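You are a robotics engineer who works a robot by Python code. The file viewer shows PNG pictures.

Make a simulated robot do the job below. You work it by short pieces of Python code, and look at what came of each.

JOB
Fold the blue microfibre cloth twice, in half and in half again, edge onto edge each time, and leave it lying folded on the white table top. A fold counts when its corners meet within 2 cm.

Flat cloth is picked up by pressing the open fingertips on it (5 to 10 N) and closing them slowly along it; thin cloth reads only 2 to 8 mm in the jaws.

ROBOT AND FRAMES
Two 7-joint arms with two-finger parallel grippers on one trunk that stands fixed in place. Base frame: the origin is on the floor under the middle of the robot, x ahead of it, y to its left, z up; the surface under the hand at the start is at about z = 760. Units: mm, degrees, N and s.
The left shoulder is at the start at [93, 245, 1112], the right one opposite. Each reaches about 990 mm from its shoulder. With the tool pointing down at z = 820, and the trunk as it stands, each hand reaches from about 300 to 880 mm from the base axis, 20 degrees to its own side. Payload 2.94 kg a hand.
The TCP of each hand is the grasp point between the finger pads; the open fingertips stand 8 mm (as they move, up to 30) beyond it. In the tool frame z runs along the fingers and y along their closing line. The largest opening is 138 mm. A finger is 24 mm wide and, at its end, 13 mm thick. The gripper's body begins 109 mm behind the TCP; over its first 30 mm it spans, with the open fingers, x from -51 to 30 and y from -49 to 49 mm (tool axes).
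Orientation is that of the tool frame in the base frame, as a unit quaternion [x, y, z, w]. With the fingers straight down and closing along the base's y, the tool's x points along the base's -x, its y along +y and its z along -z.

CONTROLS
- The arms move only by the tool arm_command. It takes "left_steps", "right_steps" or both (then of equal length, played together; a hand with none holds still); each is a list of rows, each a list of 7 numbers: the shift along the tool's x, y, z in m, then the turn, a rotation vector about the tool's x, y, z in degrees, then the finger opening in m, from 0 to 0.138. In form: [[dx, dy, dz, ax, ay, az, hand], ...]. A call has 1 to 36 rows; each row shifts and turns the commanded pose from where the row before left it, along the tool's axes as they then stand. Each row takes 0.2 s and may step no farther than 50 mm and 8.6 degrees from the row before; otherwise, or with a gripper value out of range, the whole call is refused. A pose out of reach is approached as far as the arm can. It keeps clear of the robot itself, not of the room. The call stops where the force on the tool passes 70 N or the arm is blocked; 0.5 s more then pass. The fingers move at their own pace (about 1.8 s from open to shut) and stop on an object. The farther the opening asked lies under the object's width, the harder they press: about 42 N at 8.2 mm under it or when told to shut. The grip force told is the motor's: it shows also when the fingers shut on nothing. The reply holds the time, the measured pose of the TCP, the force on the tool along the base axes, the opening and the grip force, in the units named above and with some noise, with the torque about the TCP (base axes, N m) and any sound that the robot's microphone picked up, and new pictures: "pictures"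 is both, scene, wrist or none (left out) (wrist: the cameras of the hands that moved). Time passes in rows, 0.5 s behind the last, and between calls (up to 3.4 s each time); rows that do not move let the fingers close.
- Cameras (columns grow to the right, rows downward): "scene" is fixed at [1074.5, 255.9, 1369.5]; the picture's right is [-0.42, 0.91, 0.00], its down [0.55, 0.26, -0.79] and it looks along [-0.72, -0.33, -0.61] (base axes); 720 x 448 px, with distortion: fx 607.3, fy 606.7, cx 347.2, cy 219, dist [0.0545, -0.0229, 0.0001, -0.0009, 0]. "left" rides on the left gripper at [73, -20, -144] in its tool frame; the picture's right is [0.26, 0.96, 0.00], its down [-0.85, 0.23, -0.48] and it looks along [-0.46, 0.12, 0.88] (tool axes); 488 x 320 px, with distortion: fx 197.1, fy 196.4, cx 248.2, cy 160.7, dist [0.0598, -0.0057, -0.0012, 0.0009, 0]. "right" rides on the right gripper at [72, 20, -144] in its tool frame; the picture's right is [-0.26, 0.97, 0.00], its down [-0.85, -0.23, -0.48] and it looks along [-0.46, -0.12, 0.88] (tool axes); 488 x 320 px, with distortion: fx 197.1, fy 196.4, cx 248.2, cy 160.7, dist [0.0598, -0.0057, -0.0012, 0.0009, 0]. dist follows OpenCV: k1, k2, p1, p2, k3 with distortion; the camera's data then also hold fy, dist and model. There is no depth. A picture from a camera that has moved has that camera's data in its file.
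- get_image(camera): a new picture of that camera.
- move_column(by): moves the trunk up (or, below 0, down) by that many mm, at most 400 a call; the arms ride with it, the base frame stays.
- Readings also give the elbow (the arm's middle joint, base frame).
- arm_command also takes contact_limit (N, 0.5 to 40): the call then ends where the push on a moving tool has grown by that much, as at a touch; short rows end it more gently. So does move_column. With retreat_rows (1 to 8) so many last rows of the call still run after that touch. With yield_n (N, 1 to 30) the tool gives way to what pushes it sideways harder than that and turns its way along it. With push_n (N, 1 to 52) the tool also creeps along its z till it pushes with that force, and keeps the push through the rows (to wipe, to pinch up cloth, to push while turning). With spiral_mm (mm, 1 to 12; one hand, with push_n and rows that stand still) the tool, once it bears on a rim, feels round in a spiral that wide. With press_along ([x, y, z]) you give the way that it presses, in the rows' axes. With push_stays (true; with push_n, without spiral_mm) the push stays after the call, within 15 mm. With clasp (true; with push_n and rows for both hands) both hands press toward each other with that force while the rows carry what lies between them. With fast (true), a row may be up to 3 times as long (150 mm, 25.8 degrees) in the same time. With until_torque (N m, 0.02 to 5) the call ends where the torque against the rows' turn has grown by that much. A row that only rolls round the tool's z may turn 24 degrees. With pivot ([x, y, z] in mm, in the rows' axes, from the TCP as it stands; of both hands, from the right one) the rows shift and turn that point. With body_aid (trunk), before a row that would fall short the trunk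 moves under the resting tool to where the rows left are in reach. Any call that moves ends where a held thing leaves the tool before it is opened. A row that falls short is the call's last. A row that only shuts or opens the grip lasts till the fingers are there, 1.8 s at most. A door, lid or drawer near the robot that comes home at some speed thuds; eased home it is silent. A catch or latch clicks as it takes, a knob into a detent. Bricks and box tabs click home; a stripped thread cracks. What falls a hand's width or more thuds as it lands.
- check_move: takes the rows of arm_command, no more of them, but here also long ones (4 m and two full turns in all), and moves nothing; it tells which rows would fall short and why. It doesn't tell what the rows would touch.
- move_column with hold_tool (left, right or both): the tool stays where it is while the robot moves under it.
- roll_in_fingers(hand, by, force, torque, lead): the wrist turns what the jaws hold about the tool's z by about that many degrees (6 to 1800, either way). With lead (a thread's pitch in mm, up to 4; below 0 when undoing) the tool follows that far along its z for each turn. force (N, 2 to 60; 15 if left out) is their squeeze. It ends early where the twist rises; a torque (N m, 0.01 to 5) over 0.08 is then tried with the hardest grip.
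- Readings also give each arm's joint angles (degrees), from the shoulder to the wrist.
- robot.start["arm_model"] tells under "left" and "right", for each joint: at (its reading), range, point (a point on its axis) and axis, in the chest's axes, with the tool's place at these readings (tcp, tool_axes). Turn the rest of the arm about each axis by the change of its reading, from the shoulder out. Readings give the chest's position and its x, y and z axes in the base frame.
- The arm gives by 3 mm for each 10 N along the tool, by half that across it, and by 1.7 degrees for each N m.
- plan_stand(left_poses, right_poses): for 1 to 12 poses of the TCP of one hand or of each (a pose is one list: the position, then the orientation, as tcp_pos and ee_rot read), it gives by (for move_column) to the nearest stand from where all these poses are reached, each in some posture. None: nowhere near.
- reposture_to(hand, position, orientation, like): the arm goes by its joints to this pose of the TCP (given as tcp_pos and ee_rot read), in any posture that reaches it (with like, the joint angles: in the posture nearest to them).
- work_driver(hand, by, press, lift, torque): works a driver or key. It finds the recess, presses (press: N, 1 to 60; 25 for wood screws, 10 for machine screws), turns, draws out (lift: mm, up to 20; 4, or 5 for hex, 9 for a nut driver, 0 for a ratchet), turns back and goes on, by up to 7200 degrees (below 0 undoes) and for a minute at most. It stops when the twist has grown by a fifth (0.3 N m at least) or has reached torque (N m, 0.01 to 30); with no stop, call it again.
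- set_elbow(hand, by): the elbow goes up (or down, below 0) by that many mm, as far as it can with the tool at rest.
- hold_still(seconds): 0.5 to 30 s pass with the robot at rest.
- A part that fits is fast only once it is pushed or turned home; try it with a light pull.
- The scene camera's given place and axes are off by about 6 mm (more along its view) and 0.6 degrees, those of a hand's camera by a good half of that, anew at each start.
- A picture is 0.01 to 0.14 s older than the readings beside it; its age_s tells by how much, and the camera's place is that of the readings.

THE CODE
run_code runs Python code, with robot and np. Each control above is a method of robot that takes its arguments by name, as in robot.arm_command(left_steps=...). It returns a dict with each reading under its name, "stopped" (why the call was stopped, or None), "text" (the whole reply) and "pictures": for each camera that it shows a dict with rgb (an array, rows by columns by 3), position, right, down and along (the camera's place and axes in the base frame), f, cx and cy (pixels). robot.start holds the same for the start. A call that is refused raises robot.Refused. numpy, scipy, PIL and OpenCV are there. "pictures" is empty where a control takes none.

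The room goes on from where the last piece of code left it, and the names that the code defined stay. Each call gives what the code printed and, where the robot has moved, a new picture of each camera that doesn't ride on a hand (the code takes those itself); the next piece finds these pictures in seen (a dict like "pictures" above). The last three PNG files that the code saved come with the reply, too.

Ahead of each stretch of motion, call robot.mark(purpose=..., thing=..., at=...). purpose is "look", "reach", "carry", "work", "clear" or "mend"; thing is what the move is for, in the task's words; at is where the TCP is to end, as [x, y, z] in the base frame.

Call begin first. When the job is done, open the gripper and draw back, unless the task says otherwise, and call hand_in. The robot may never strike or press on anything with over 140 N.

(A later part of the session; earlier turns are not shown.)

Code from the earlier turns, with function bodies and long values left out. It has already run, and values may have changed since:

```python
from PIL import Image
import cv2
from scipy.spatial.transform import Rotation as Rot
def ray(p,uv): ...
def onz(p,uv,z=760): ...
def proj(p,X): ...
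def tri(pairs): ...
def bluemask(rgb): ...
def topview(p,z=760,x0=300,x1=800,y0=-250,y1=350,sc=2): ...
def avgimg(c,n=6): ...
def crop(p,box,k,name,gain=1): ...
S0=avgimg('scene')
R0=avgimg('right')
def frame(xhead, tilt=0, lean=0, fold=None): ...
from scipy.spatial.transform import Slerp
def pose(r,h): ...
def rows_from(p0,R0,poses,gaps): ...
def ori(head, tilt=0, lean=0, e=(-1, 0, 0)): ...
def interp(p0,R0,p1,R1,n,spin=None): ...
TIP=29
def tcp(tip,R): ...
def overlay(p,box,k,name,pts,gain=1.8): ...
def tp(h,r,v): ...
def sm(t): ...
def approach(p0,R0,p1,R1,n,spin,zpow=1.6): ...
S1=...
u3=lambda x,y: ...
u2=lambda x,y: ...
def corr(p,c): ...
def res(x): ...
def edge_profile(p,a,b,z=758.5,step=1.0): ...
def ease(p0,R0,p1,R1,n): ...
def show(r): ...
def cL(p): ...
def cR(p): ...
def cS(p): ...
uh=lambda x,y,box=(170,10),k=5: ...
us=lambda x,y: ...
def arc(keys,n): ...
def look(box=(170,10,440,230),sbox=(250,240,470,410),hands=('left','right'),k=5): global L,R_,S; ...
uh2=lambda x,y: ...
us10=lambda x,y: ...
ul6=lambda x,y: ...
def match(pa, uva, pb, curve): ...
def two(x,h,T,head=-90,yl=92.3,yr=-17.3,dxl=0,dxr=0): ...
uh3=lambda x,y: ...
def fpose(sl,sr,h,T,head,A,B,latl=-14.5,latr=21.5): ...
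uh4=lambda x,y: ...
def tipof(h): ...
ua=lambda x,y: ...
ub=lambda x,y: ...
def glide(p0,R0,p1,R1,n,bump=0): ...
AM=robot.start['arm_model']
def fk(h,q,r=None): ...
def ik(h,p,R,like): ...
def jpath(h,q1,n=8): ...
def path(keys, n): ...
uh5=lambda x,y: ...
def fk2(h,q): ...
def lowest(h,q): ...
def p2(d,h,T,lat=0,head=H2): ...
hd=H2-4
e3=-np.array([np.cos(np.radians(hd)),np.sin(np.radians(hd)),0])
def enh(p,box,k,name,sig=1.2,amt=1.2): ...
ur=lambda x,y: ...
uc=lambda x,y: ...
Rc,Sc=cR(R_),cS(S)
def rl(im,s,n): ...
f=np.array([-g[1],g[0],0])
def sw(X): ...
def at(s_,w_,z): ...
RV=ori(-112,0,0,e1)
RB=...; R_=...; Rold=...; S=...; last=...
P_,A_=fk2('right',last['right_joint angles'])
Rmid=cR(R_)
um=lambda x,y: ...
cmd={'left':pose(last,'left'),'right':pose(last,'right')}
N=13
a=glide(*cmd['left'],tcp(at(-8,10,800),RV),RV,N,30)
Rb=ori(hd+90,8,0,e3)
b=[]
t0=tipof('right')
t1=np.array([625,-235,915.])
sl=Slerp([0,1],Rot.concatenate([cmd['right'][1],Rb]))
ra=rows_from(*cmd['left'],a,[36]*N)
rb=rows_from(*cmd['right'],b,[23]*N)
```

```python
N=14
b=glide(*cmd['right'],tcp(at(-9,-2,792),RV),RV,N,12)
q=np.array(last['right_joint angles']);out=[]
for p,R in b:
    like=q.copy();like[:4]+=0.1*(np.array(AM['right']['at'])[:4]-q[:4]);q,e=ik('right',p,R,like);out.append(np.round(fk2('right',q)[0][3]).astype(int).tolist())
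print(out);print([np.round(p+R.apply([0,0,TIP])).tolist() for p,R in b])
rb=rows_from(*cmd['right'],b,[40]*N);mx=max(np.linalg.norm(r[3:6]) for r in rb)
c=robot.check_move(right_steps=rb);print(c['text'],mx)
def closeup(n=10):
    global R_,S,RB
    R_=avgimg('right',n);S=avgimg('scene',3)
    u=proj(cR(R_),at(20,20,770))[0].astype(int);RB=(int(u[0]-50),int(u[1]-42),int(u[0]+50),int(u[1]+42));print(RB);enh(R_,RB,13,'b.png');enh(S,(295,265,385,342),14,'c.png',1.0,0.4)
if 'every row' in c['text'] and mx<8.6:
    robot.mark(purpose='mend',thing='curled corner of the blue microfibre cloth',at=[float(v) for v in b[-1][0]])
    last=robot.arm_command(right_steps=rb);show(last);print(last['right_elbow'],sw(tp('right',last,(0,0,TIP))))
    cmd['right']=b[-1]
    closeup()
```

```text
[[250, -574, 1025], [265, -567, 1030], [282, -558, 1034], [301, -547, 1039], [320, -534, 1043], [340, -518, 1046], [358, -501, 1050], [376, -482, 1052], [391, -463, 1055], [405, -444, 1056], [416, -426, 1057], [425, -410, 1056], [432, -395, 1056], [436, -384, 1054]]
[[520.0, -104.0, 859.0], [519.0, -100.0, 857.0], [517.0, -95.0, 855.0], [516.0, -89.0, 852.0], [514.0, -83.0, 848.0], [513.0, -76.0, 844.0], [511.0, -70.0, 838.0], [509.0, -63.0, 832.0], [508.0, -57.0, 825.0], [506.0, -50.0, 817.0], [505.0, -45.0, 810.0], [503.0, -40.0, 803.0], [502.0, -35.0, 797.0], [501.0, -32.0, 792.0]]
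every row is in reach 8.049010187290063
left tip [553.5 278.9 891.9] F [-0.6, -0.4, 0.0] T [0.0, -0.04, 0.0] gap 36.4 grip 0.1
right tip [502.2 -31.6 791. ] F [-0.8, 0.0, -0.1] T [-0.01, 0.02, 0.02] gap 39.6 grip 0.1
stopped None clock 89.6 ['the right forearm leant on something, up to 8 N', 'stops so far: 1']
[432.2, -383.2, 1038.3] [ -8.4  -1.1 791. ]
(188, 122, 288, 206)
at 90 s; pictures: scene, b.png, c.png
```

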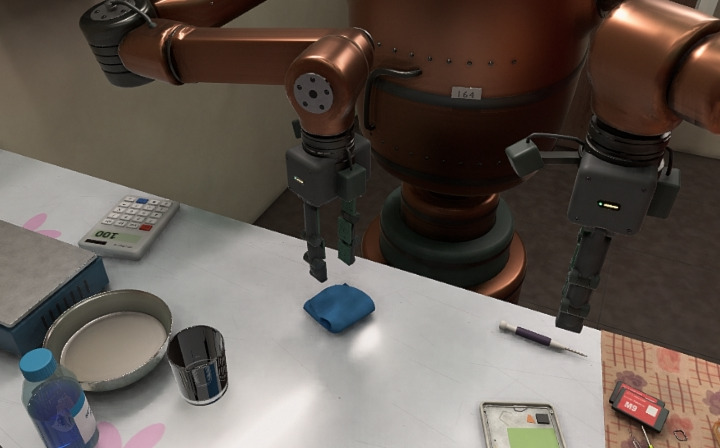

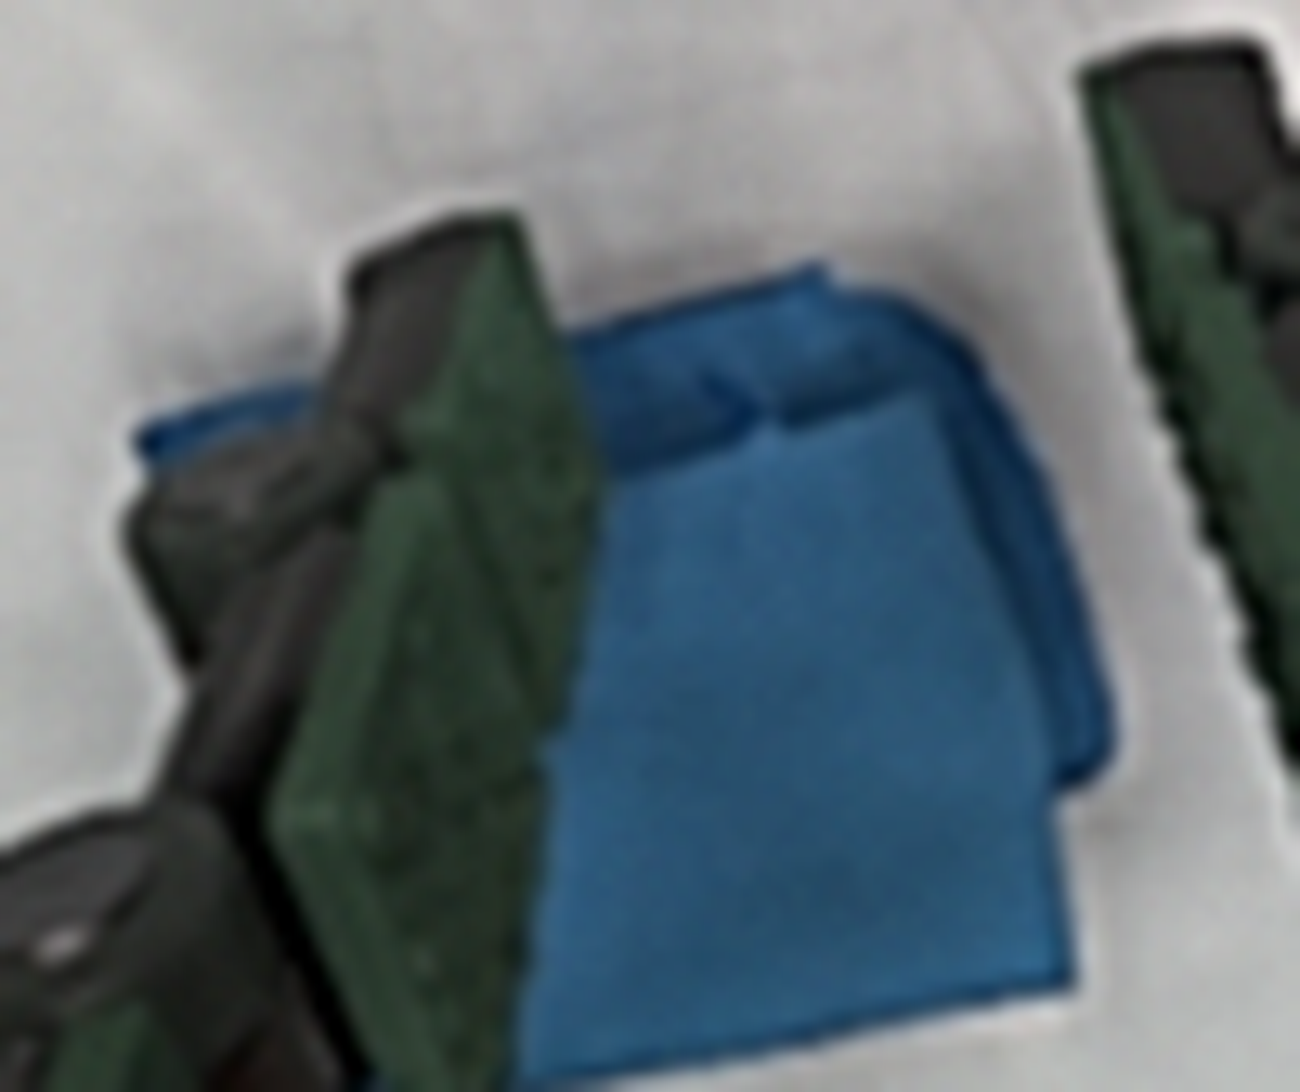

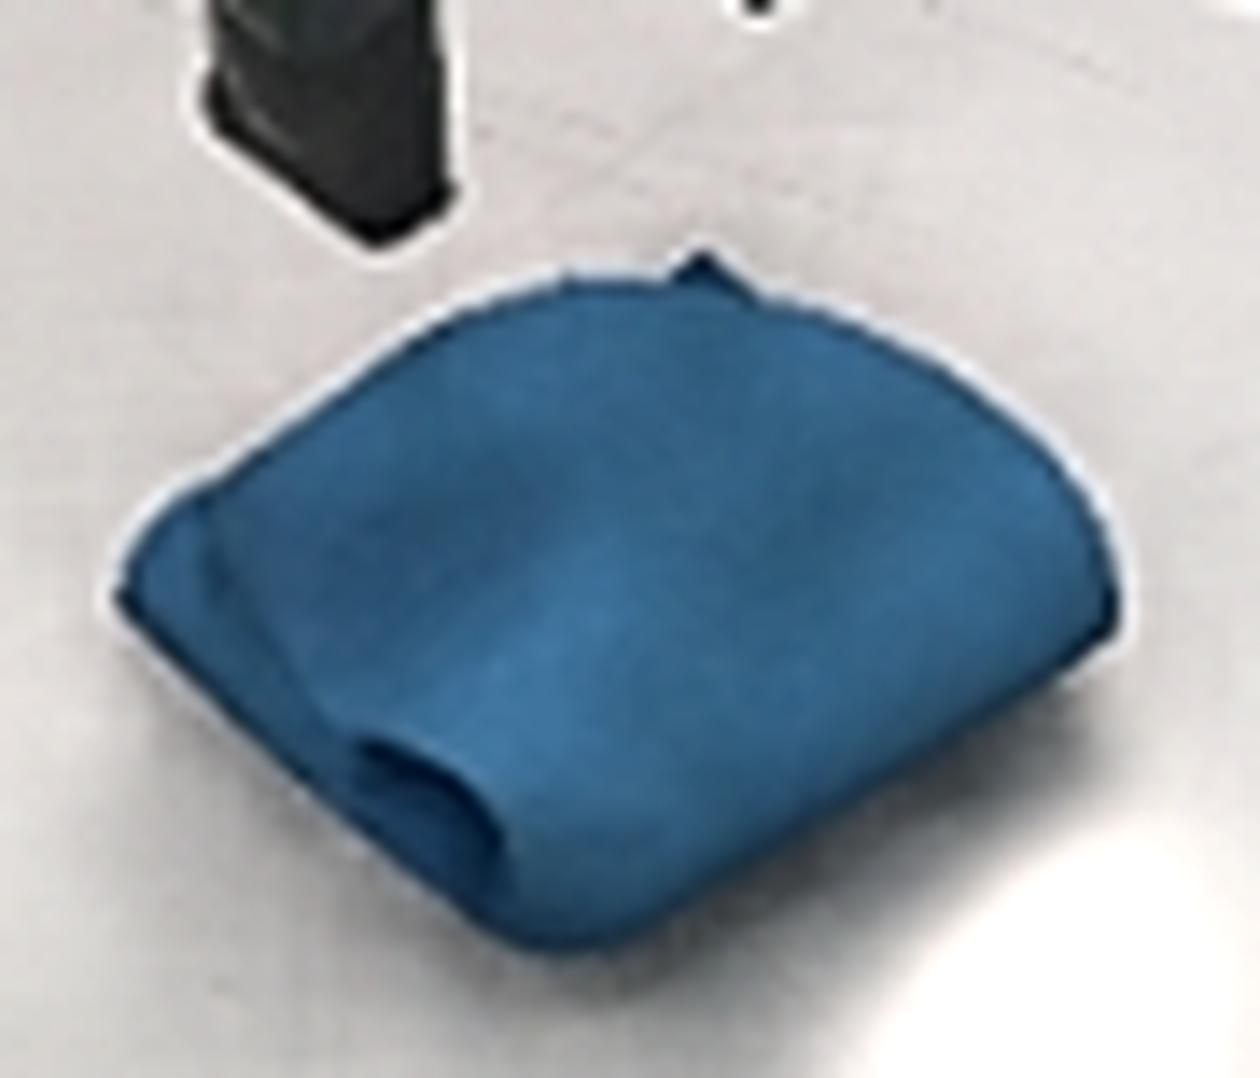

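```python
Rn=cR(R_);un=lambda x,y:uh(x,y,RB[:2],13)
fr=[robot.get_image(camera='right')['pictures']['right']['rgb'].astype(np.float32) for _ in range(24)]
M=np.mean(fr,0)
def decon(M,box,name,k=4,s_=1.1,n=30,lo=0.1,hi=0.5,z=20):
    sub=M[box[1]-10:box[3]+10,box[0]-10:box[2]+10];ch=(sub[...,2]*0.5+sub[...,1]*0.5)/255
    up=cv2.resize(ch,None,fx=k,fy=k,interpolation=cv2.INTER_CUBIC);u=rl(up,s_*k,n)[10*k:-10*k,10*k:-10*k]
    Image.fromarray((np.clip((u-lo)/(hi-lo),0,1)*255).astype(np.uint8)).resize(((box[2]-box[0])*z,(box[3]-box[1])*z),Image.BICUBIC).save(name)
decon(M,(228,134,278,174),'a.png',lo=0.12,hi=0.42,z=24)
res_={}
for nm,o in (('A',[(Rold,ur(140,418)),(Rmid,um(228,295)),(Rn,un(828,260))]),('B',[(Rold,ur(272,315)),(Rmid,um(350,212)),(Rn,un(935,392)),(Sc,uc(752,116))]),('C',[(Rold,ur(252,550)),(Rmid,um(318,407)),(Rn,un(698,366))]),('hembase',[(Rold,ur(325,478)),(Rmid,um(390,340)),(Rn,un(765,415))])):
    X,e=tri(o);res_[nm]=X;print(nm,X,sw(X),e)
for p_,q_ in ('AB','BC','AC'): d=res_[p_]-res_[q_];print(p_,q_,np.linalg.norm(d[:2]).round(1),np.linalg.norm(d).round(1))
```

```text
A [506.2 -23.4 759.3] [  0.7  -0.5 759.3] [array([ 0.1, -0.5]), array([0.2, 0.8]), array([ 0.5, -0.3])]
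B [503.2 -13.9 771.6] [  8.4  -6.8 771.6] [array([ 0.6, -0.5]), array([0.3, 0.3]), array([-0., -1.]), array([-0.1,  0.2])]
C [518.9 -24.4 765.8] [  4.5  11.6 765.8] [array([ 0. , -0.3]), array([0.3, 0.9]), array([ 0.7, -0.4])]
hembase [513.7 -22.  777.9] [  4.7   5.9 777.9] [array([-0.1, -0.4]), array([0.3, 0.9]), array([ 0.7, -0.3])]
A B 9.9 15.8
B C 18.9 19.7
A C 12.7 14.3
at 90 s; pictures: a.png
```

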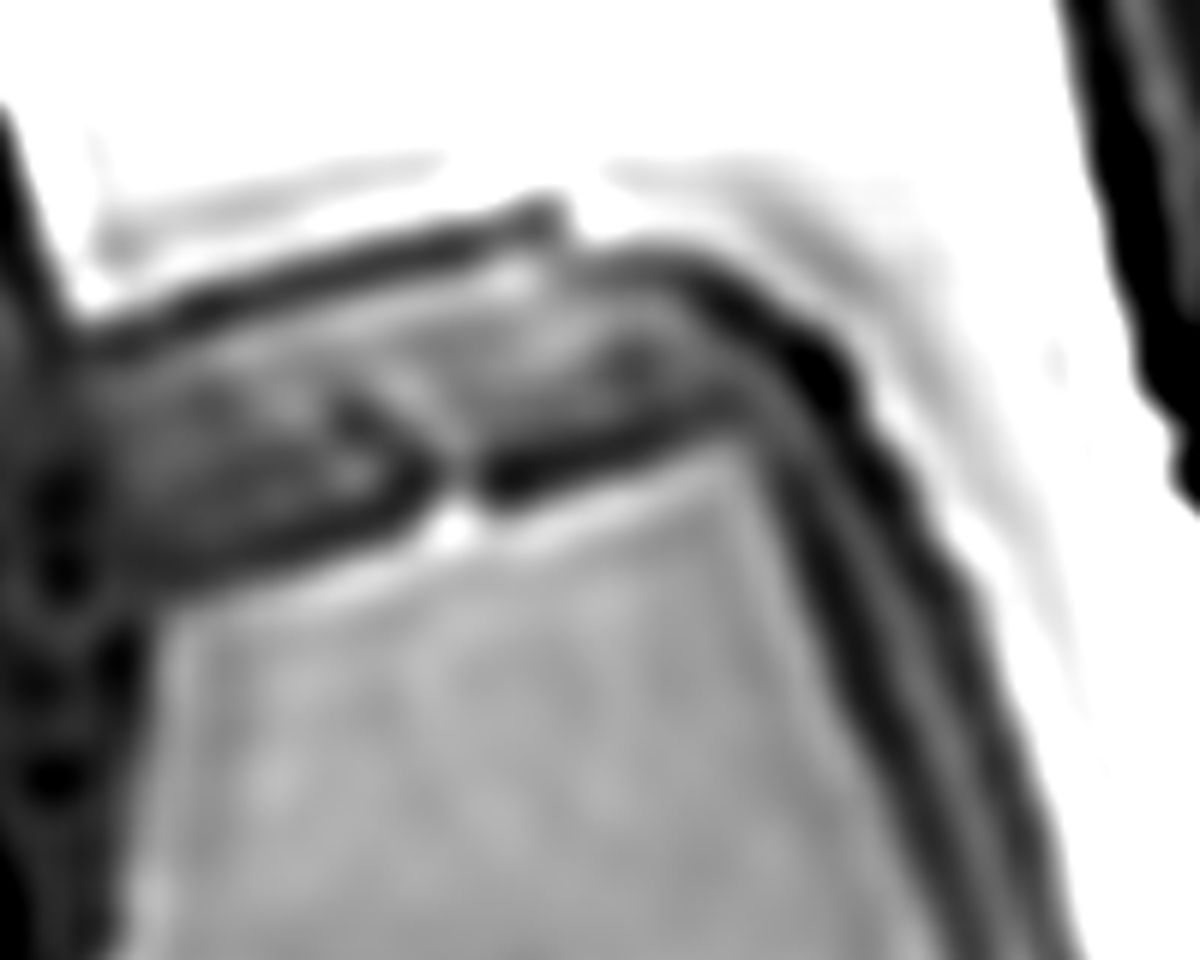

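```python
cur=last
for v in ((12,-19.8,29.5),(-12,-19.8,29.5),(12,19.8,29.5),(-12,19.8,29.5)):
    X=tp('right',cur,v);print(v,sw(X),(proj(Rn,X)[0]+.5-RB[:2])*13)
# top layer's end edge, from this view and the second one
Em=[um(*p) for p in [(350,212),(385,280),(410,370),(440,470),(490,590),(535,700),(545,770)]]
for p in [(900,402),(830,420),(720,455),(660,472),(612,487)]: X,e=match(Rn,un(*p),Rmid,Em);print('top edge',sw(X),e)
print('D-layer corner bend',sw(tri([(Rn,un(905,293)),(Rmid,um(268,245)),(Rold,ur(180,355))])[0]))
def hook(s_,w_,z,T=27,gap=40):
    R=ori(-112,T,0,-f);return at(s_,w_,z)-R.apply([-12,-gap/2,29.5]),R
p,R=hook(8.5,19,772)
for v in ((12,-20,29.5),(-12,-20,29.5),(-12,-20,22),(12,20,29.5),(-12,20,29.5)): print(v,sw(p+R.apply(v)))
q=np.array(last['right_joint angles']);q,e=ik('right',p,R,q);print(q,fk2('right',q)[0][3])
```

```text
(12, -19.8, 29.5) [-20.4  18.7 790.4] [509.9 225.8]
(-12, -19.8, 29.5) [  3.6  18.7 790.4] [607.4 509. ]
(12, 19.8, 29.5) [-20.4 -20.9 790.6] [1050.6   89.5]
(-12, 19.8, 29.5) [  3.6 -20.9 790.6] [1118.6  388.5]
top edge [  9.8  -3.6 771.3] 0.0
top edge [  8.    2.  775.3] 0.0
top edge [  7.9  11.3 777.1] 0.0
top edge [  7.4  16.1 778.6] 0.0
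top edge [  6.9  19.9 780.3] 0.0
D-layer corner bend [  3.9  -5.2 762.8]
(12, -20, 29.5) [-12.9  19.  761.1]
(-12, -20, 29.5) [  8.5  19.  772. ]
(-12, -20, 22) [  5.1  19.  778.7]
(12, 20, 29.5) [-12.9 -21.  761.1]
(-12, 20, 29.5) [  8.5 -21.  772. ]
[ 55.7  53.  -57.8 135.3  59.8 -73.1  20.2] [ 346.7 -483.8  971.7]
at 90 s; pictures: none, as the robot has not moved
```

```python
b=[hook(3,18.8,785,6),hook(2.5,19,779,13),hook(3,19,775,20),hook(5,19,772.8,25),hook(8.5,19,772.2,25),hook(10.3,19,772,25)]
rb=rows_from(*cmd['right'],b,[40]*len(b));mx=max(np.linalg.norm(r[3:6]) for r in rb)
c=robot.check_move(right_steps=rb);print(c['text'],mx)
if 'every row' in c['text'] and mx<8.6:
    robot.mark(purpose='mend',thing='curled corner of the blue microfibre cloth',at=[float(v) for v in b[-1][0]])
    last=robot.arm_command(right_steps=rb);show(last);print(last['right_elbow'],sw(tp('right',last,(-12,-20,29.5))),sw(tp('right',last,(12,-20,29.5))))
    cmd['right']=b[-1]
    closeup()
```

```text
every row is in reach 7.000000000000003
left tip [553.5 278.7 892. ] F [0.7, -0.7, -0.1] T [-0.03, 0.02, 0.02] gap 36.4 grip 0.1
right tip [506.1 -24.9 766.7] F [0.2, -0.2, 0.1] T [-0.02, 0.01, 0.0] gap 39.6 grip 0.2
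stopped None clock 91.4 ['stops so far: 1']
[354.5, -478.4, 979.9] [ 10.4  20.  771.3] [-11.4  20.  761.2]
(186, 122, 286, 206)
at 91 s; pictures: scene, b.png, c.png
```

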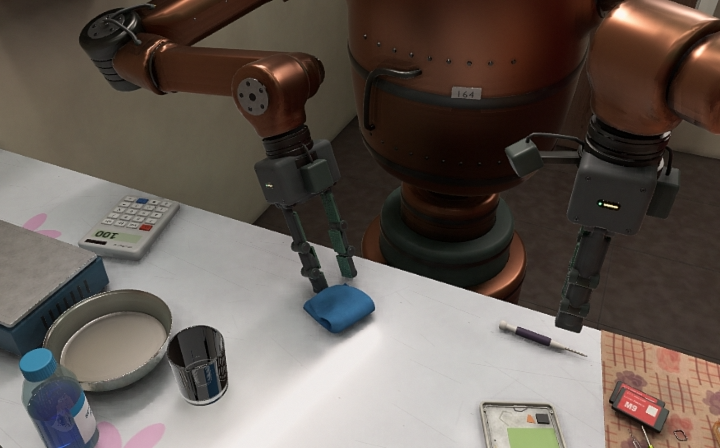

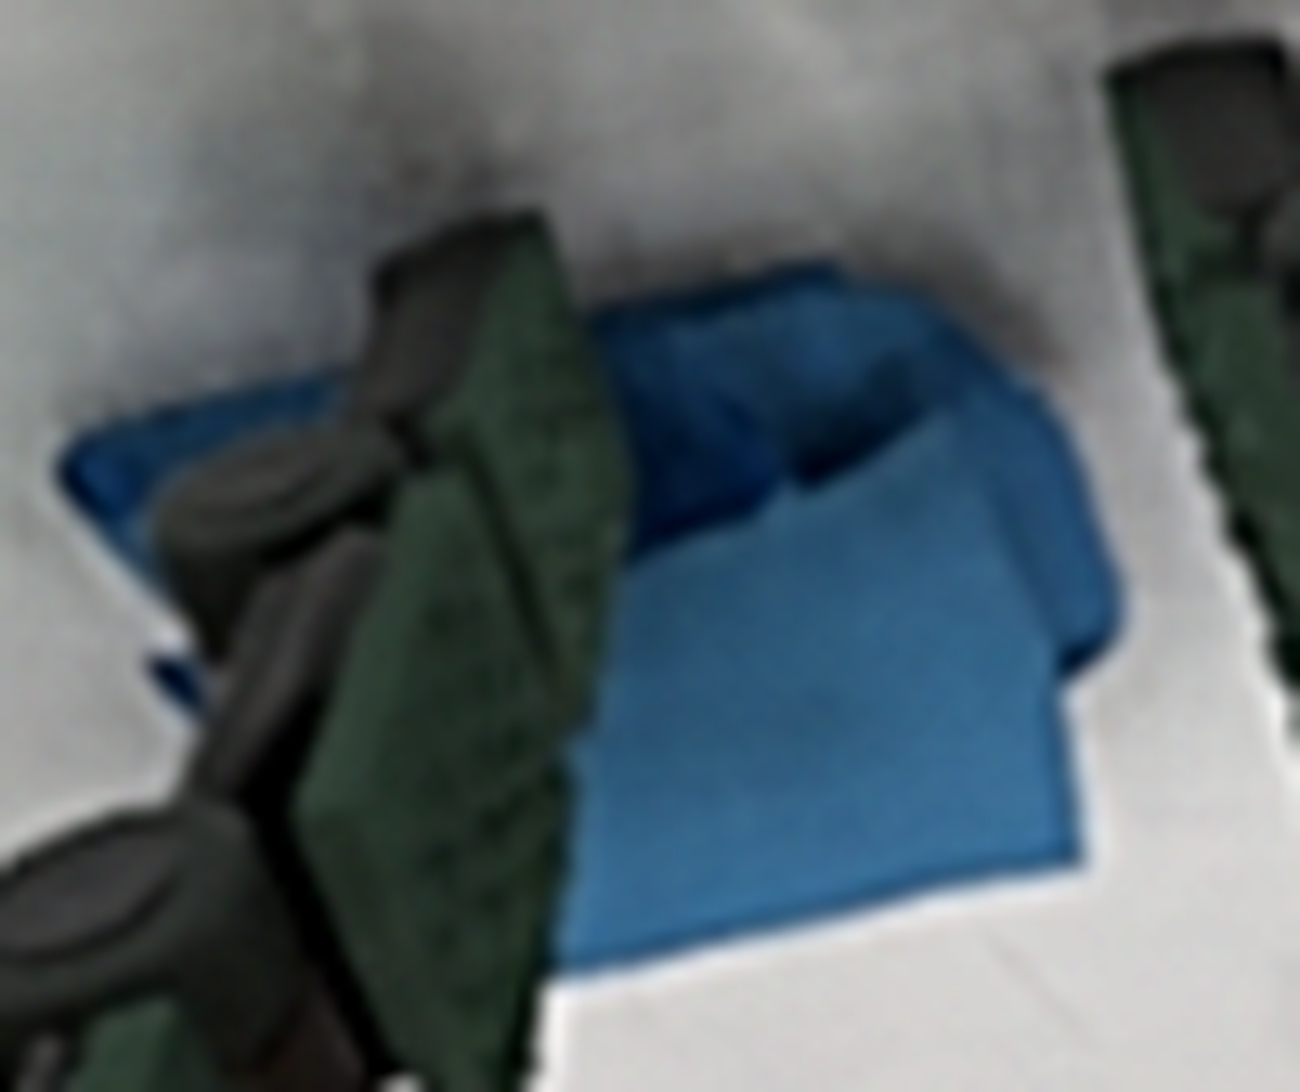

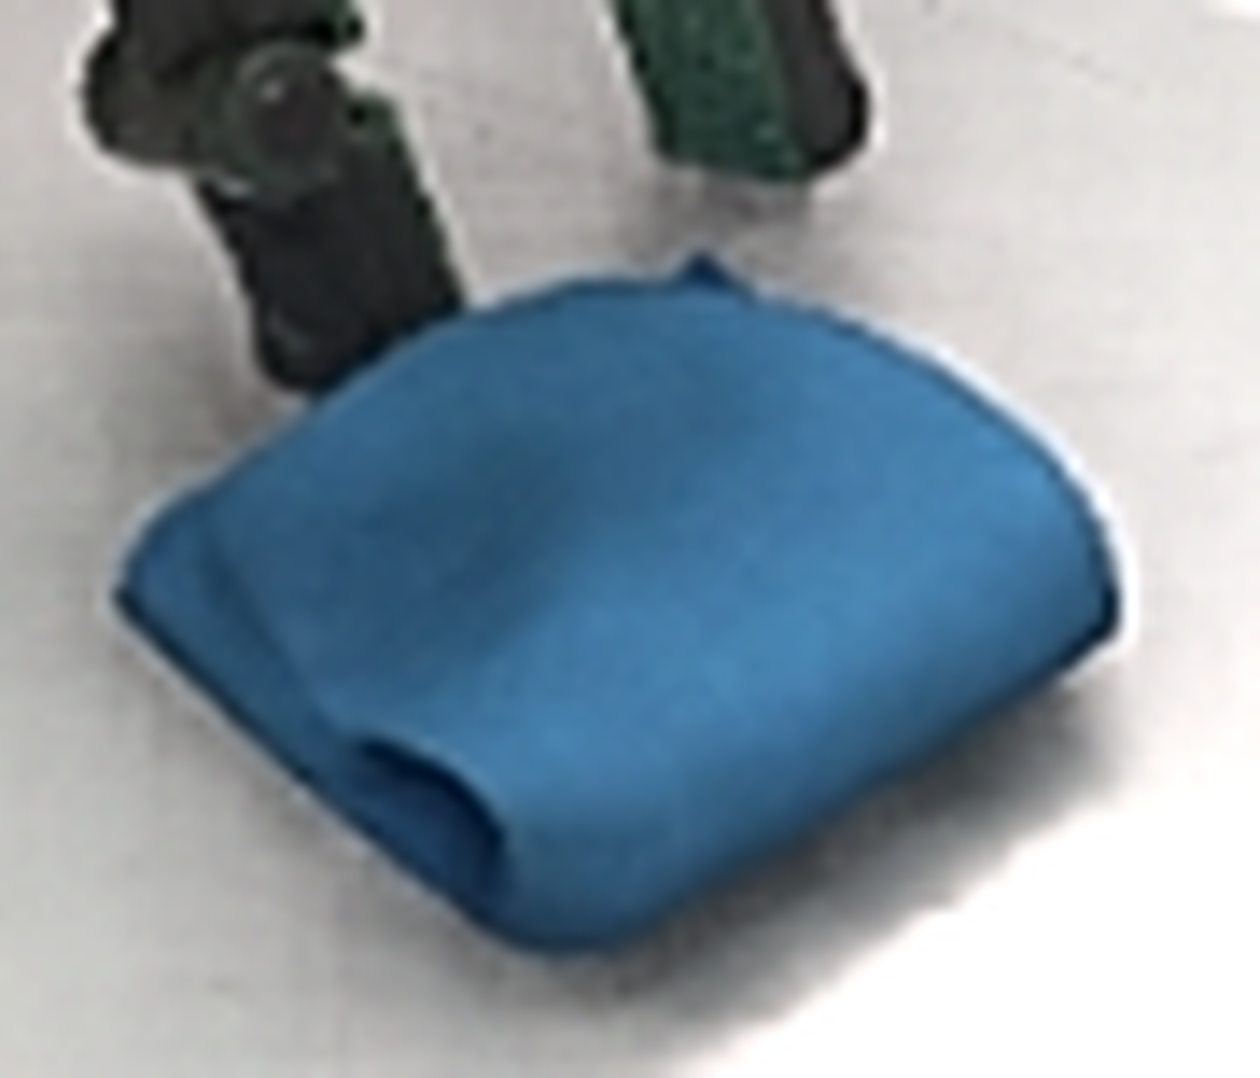

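```python
b=[hook(11,w_,772,25) for w_ in (16,12,9,6,3,0.5)]
rb=rows_from(*cmd['right'],b,[40]*len(b))
robot.mark(purpose='mend',thing='curled corner of the blue microfibre cloth',at=[float(v) for v in b[-1][0]])
last=robot.arm_command(right_steps=rb);show(last);print(last['right_elbow'],sw(tp('right',last,(-12,-20,29.5))),sw(tp('right',last,(12,-20,29.5))))
cmd['right']=b[-1]
def closeup(n=10,c=(20,10,770)):
    global R_,S,RB
    R_=avgimg('right',n);S=avgimg('scene',3)
    u=proj(cR(R_),at(*c))[0].astype(int);RB=(int(u[0]-50),int(u[1]-42),int(u[0]+50),int(u[1]+42));print(RB);enh(R_,RB,13,'b.png');enh(S,(295,265,385,342),14,'c.png',1.0,0.4)
closeup()
```

```text
left tip [553.4 278.8 892. ] F [-0.7, 0.4, 0.3] T [0.02, -0.04, -0.02] gap 36.4 grip 0.1
right tip [488.2 -17.3 766.1] F [-0.3, 0.5, -0.2] T [0.01, -0.01, 0.0] gap 39.6 grip 0.1
stopped None clock 92.9 ['stops so far: 1']
[358.3, -472.2, 972.3] [ 10.7   0.5 770.7] [-11.    0.6 760.6]
(178, 124, 278, 208)
at 93 s; pictures: scene, b.png, c.png
```

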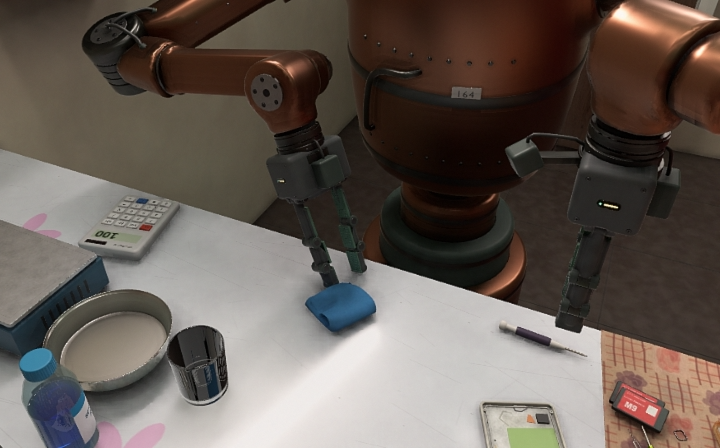

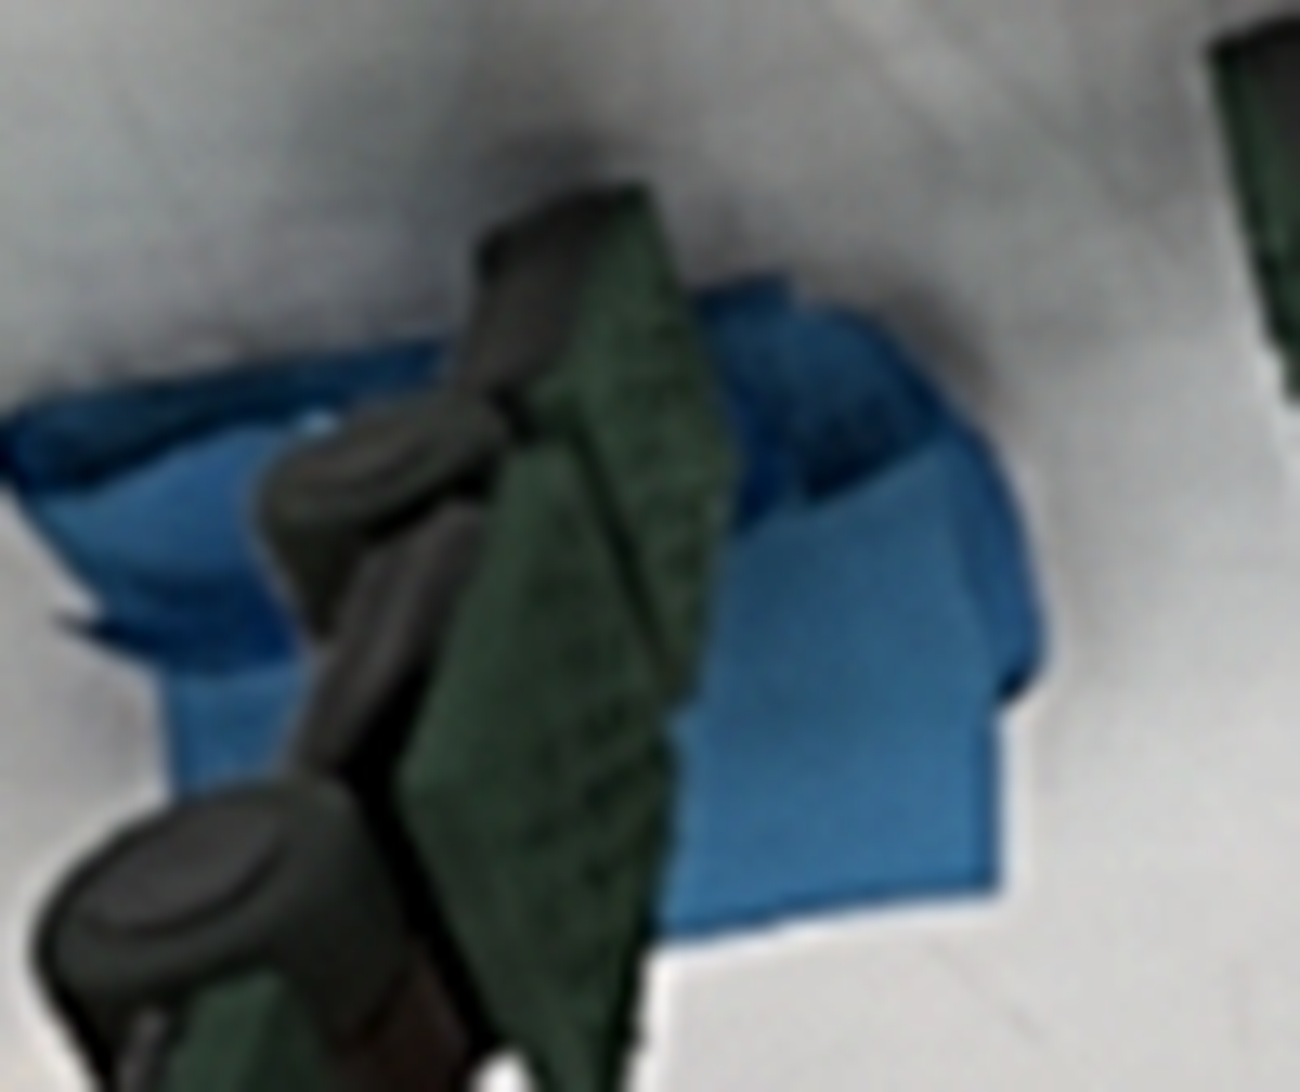

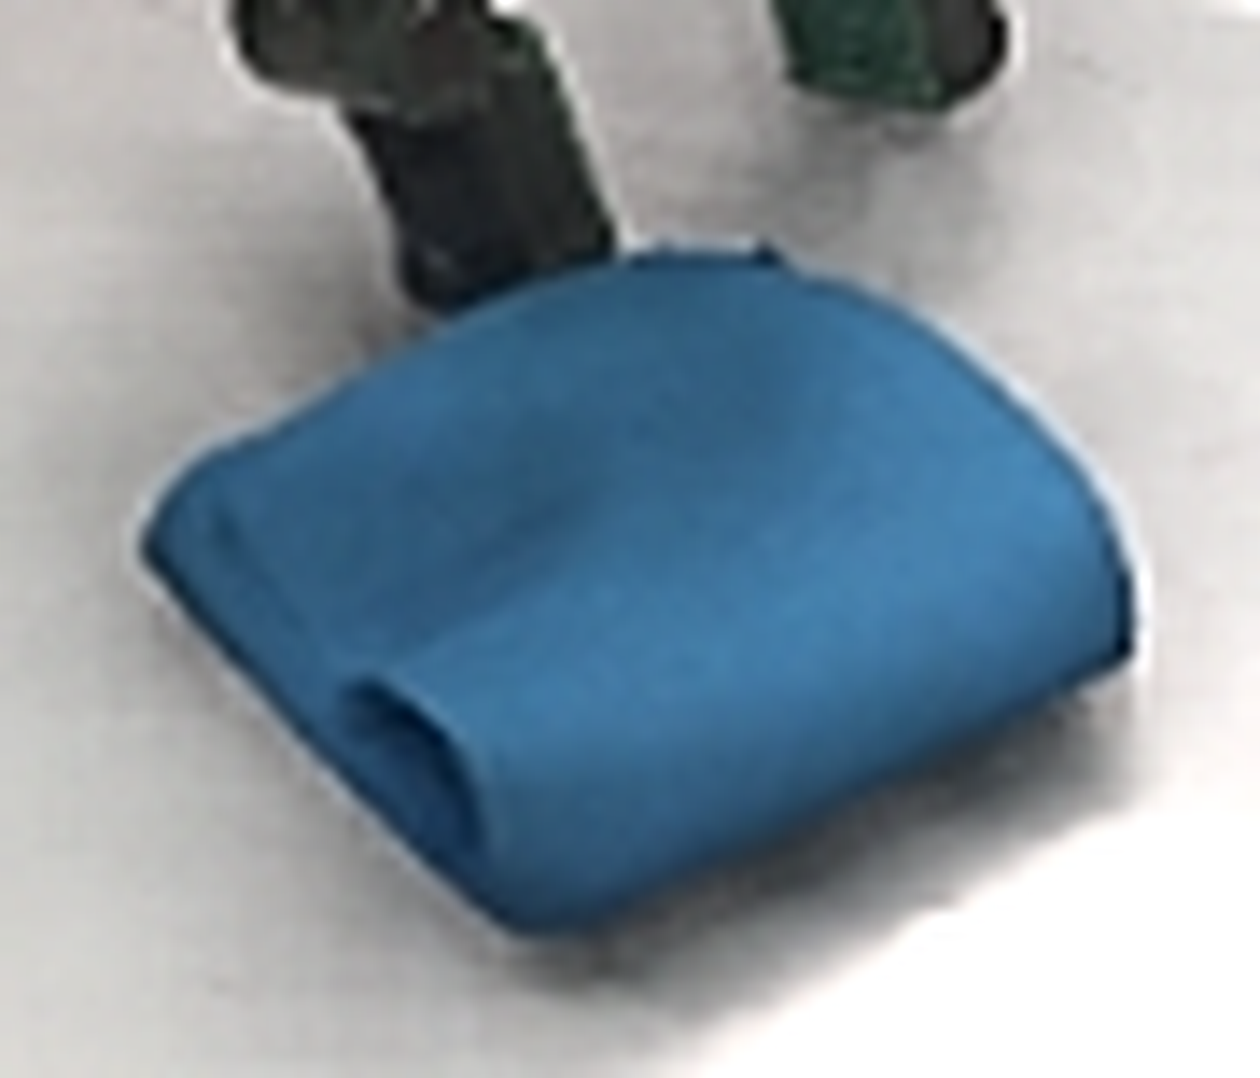

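```python
Rq=cR(R_);Sq=cS(S);uq=lambda x,y:uh(x,y,RB[:2],13);ud=lambda x,y:uh(x,y,(295,265),14)
M=np.mean([robot.get_image(camera='right')['pictures']['right']['rgb'].astype(np.float32) for _ in range(24)],0)
decon(M,(220,138,270,178),'a.png',lo=0.05,hi=0.40,z=24)
Aq=onz(Rq,[uq(793,272)],759.5)[0];print('A',sw(Aq))
X,e=tri([(Rq,uq(952,430)),(Sq,ud(772,243))]);print('B',sw(X),e)
X,e=tri([(Rq,uq(795,508)),(Sq,ud(660,243))]);print('hembase',sw(X),e)
print('base fold end',sw(onz(Sq,[ud(140,545)],764)[0]),'before',sw(onz(Sc,[uc(120,488)],764)[0]))
X,e=tri([(Rq,uq(55,620)),(Sq,ud(215,505))]);print('flap fold end',sw(X),e)
print('A edge',[sw(x) for x in onz(Rq,[uq(793,272),uq(430,340),uq(100,398)],759.5)])
```

```text
A [  1.7  -7.  759.5]
B [ 11.2 -15.1 769.9] [array([-0.9, -0.3]), array([ 0.6, -0.3])]
hembase [  8.2  -2.8 775.9] [array([-1.1, -0.3]), array([ 0.8, -0.3])]
base fold end [ -4.9  56.2 764. ] before [ -1.5  62.6 764. ]
flap fold end [  4.   53.2 774. ] [array([-0.3, -0.1]), array([ 0.2, -0. ])]
A edge [array([  1.7,  -7. , 759.5]), array([ -0.6,  21.2, 759.5]), array([ -3. ,  46.9, 759.5])]
at 93 s; pictures: a.png
```

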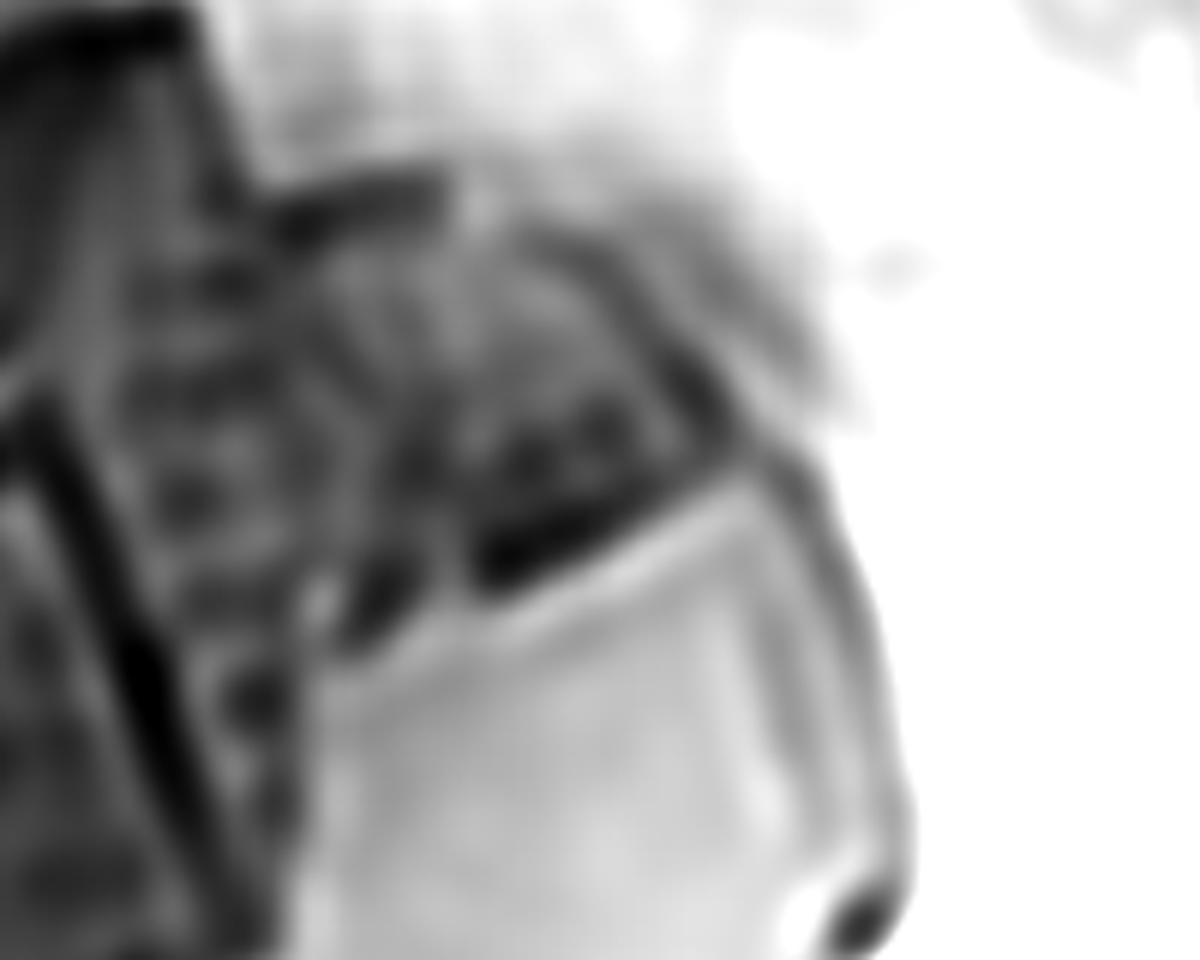

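```python
def hook2(s_,w_,z,T,yaw,gap):
    e=Rot.from_euler('z',-yaw,degrees=True).apply(-f);R=ori(-112-yaw,T,0,e)
    return at(s_,w_,z)-R.apply([-12,-gap/2,29.5]),R
st=[(11,0.5,771.3,23.5,6,35),(11,0.5,770.6,21.5,13,30),(11,0.5,769.9,19.5,19,25),(11,0.5,769.4,18,24,20),(11,0.5,769.4,18,24,16),(11,0.5,769.4,18,24,12.5),(11,0.5,769.4,18,24,9),(11,0.5,769.4,18,24,5.5)]
b=[hook2(*x) for x in st]
rb=rows_from(*cmd['right'],b,[x[-1] for x in st]);mx=max(np.linalg.norm(r[3:6]) for r in rb)
q=np.array(last['right_joint angles']);q,e=ik('right',*b[-1],q);print(fk2('right',q)[0][3],sw(b[-1][0]+b[-1][1].apply([12,0,29.5])))
c=robot.check_move(right_steps=rb);print(c['text'],mx)
if 'every row' in c['text'] and mx<8.6:
    robot.mark(purpose='mend',thing='curled corner of the blue microfibre cloth',at=[float(v) for v in b[-1][0]])
    last=robot.arm_command(right_steps=rb);show(last);print(last['right_elbow'],sw(tp('right',last,(-12,-2.75,29.5))),sw(tp('right',last,(12,0,29.5))))
    cmd['right']=b[-1]
    closeup(c=(15,5,770))
```

```text
[ 385.1 -427.7  963.3] [ -8.7 -11.3 762. ]
every row is in reach 7.279768076181643
left tip [553.5 278.9 891.9] F [-1.1, 0.5, 0.3] T [-0.01, 0.0, 0.02] gap 36.4 grip 0.1
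right tip [500.7 -19.3 765.7] F [0.9, -1.1, -1.5] T [0.03, -0.04, 0.0] gap 4.3 grip 0.0
stopped None clock 95.2 ['stops so far: 1']
[383.6, -428.3, 960.0] [ 11.8   0.2 768.9] [ -7.9 -11.7 761.4]
(201, 118, 301, 202)
at 95 s; pictures: scene, b.png, c.png
```

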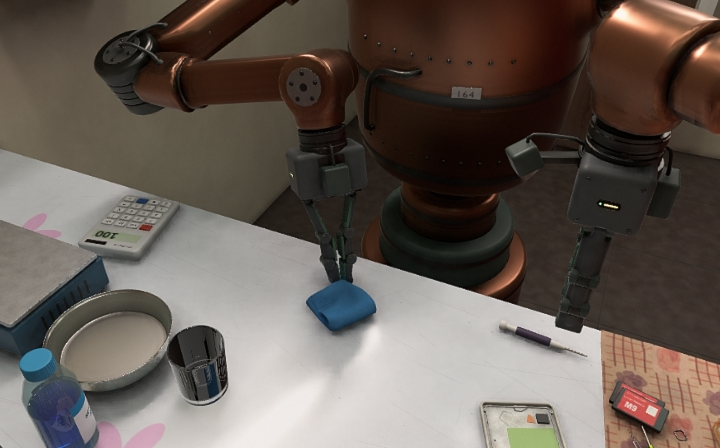

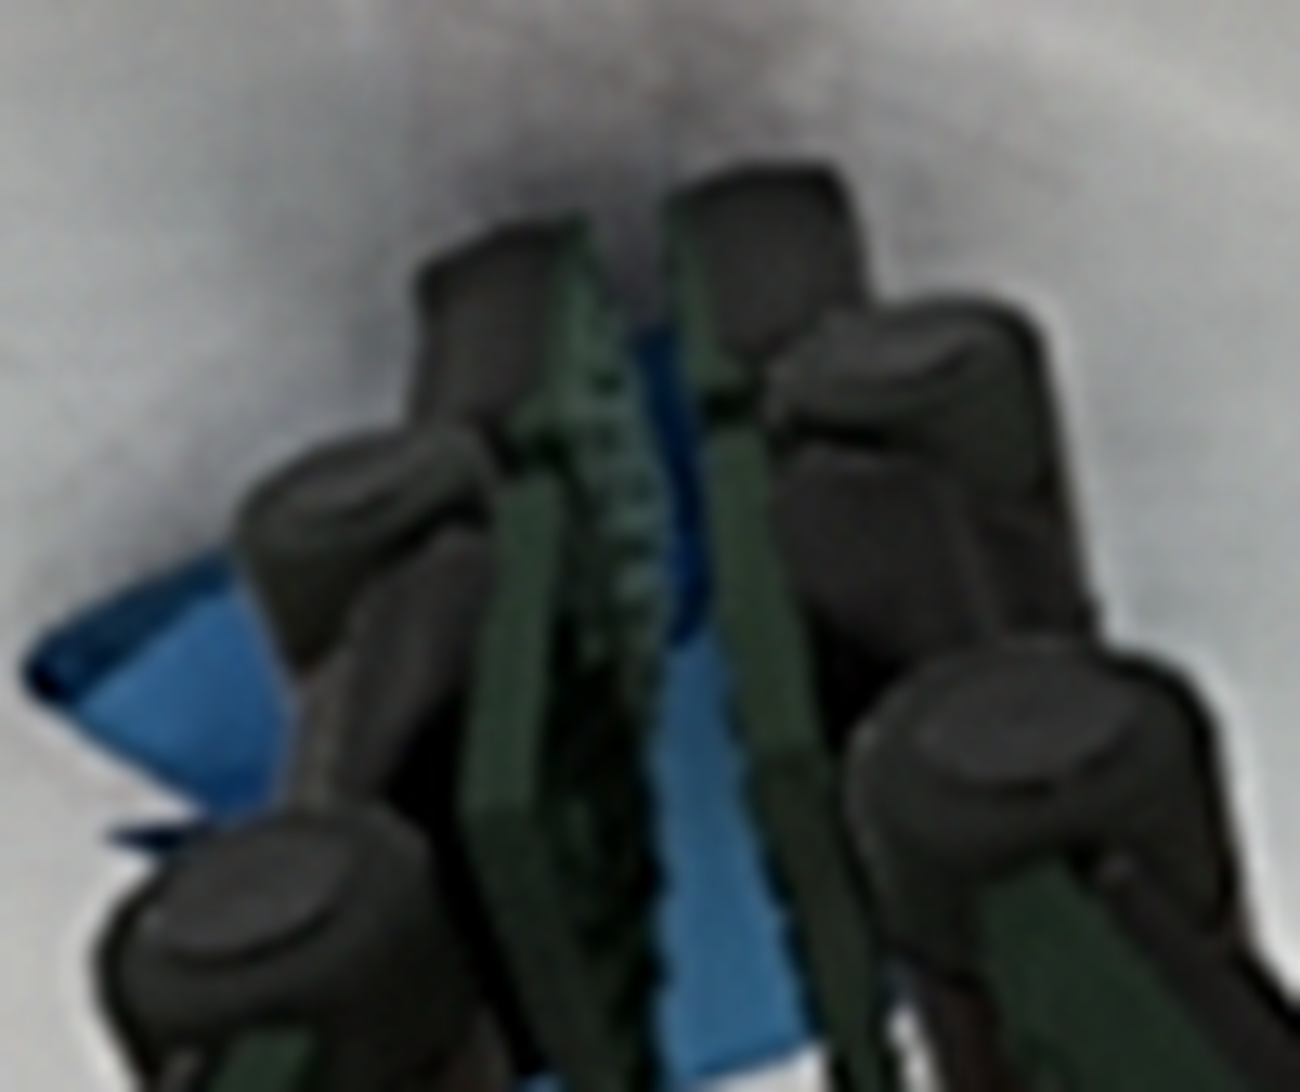

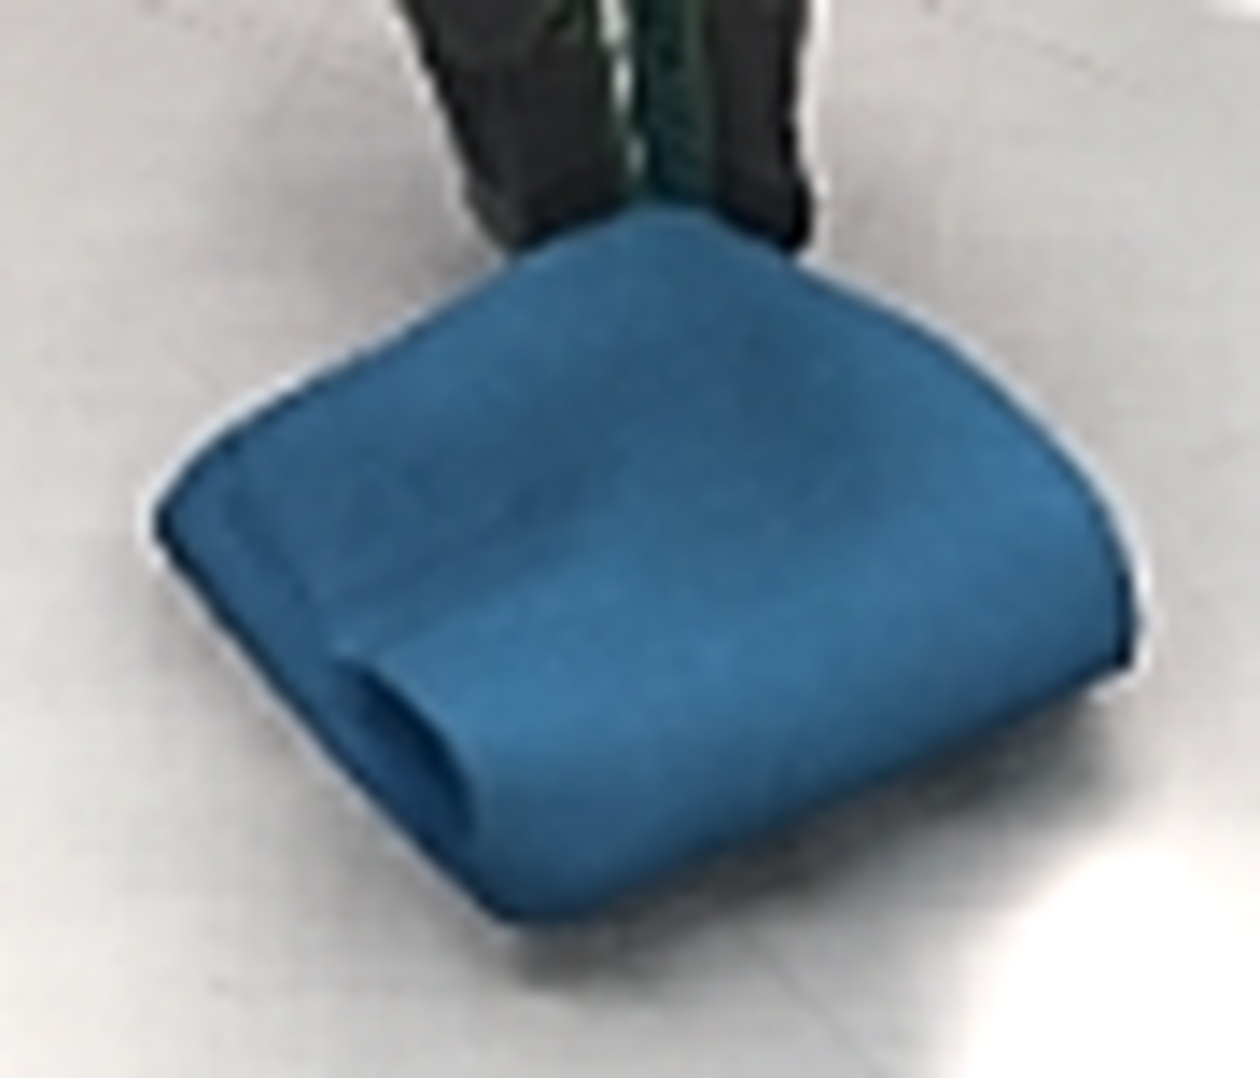

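```python
st=[(11,0.5,769.6,18,24,13),(11,0.5,769.8,18,24,22),(7,1,770.5,18,22,31),(0,4,773,19,18,38),(-6,10,780,20,13,42),(-9,16,789,20,9,42)]
b=[hook2(*x) for x in st]
rb=rows_from(*cmd['right'],b,[x[-1] for x in st]);mx=max(np.linalg.norm(r[3:6]) for r in rb)
q=np.array(last['right_joint angles']);q,e=ik('right',*b[-1],q);print(fk2('right',q)[0][3])
c=robot.check_move(right_steps=rb);print(c['text'],mx)
if 'every row' in c['text'] and mx<8.6:
    robot.mark(purpose='clear',thing='blue microfibre cloth',at=[float(v) for v in b[-1][0]])
    last=robot.arm_command(right_steps=rb);show(last);print(last['right_elbow'])
    cmd['right']=b[-1]
    closeup(16,c=(15,5,770))
```

```text
[ 369.1 -464.8  984.3]
every row is in reach 5.098957275423236
left tip [553.4 278.9 891.9] F [-0.2, 0.8, 0.0] T [0.01, -0.05, 0.0] gap 36.4 grip 0.1
right tip [493.6 -37.1 785.4] F [0.1, -0.5, -0.2] T [0.0, 0.01, 0.0] gap 41.9 grip 0.0
stopped None clock 97.1 ['stops so far: 1']
[367.8, -467.1, 987.2]
(201, 116, 301, 200)
at 97 s; pictures: scene, b.png, c.png
```

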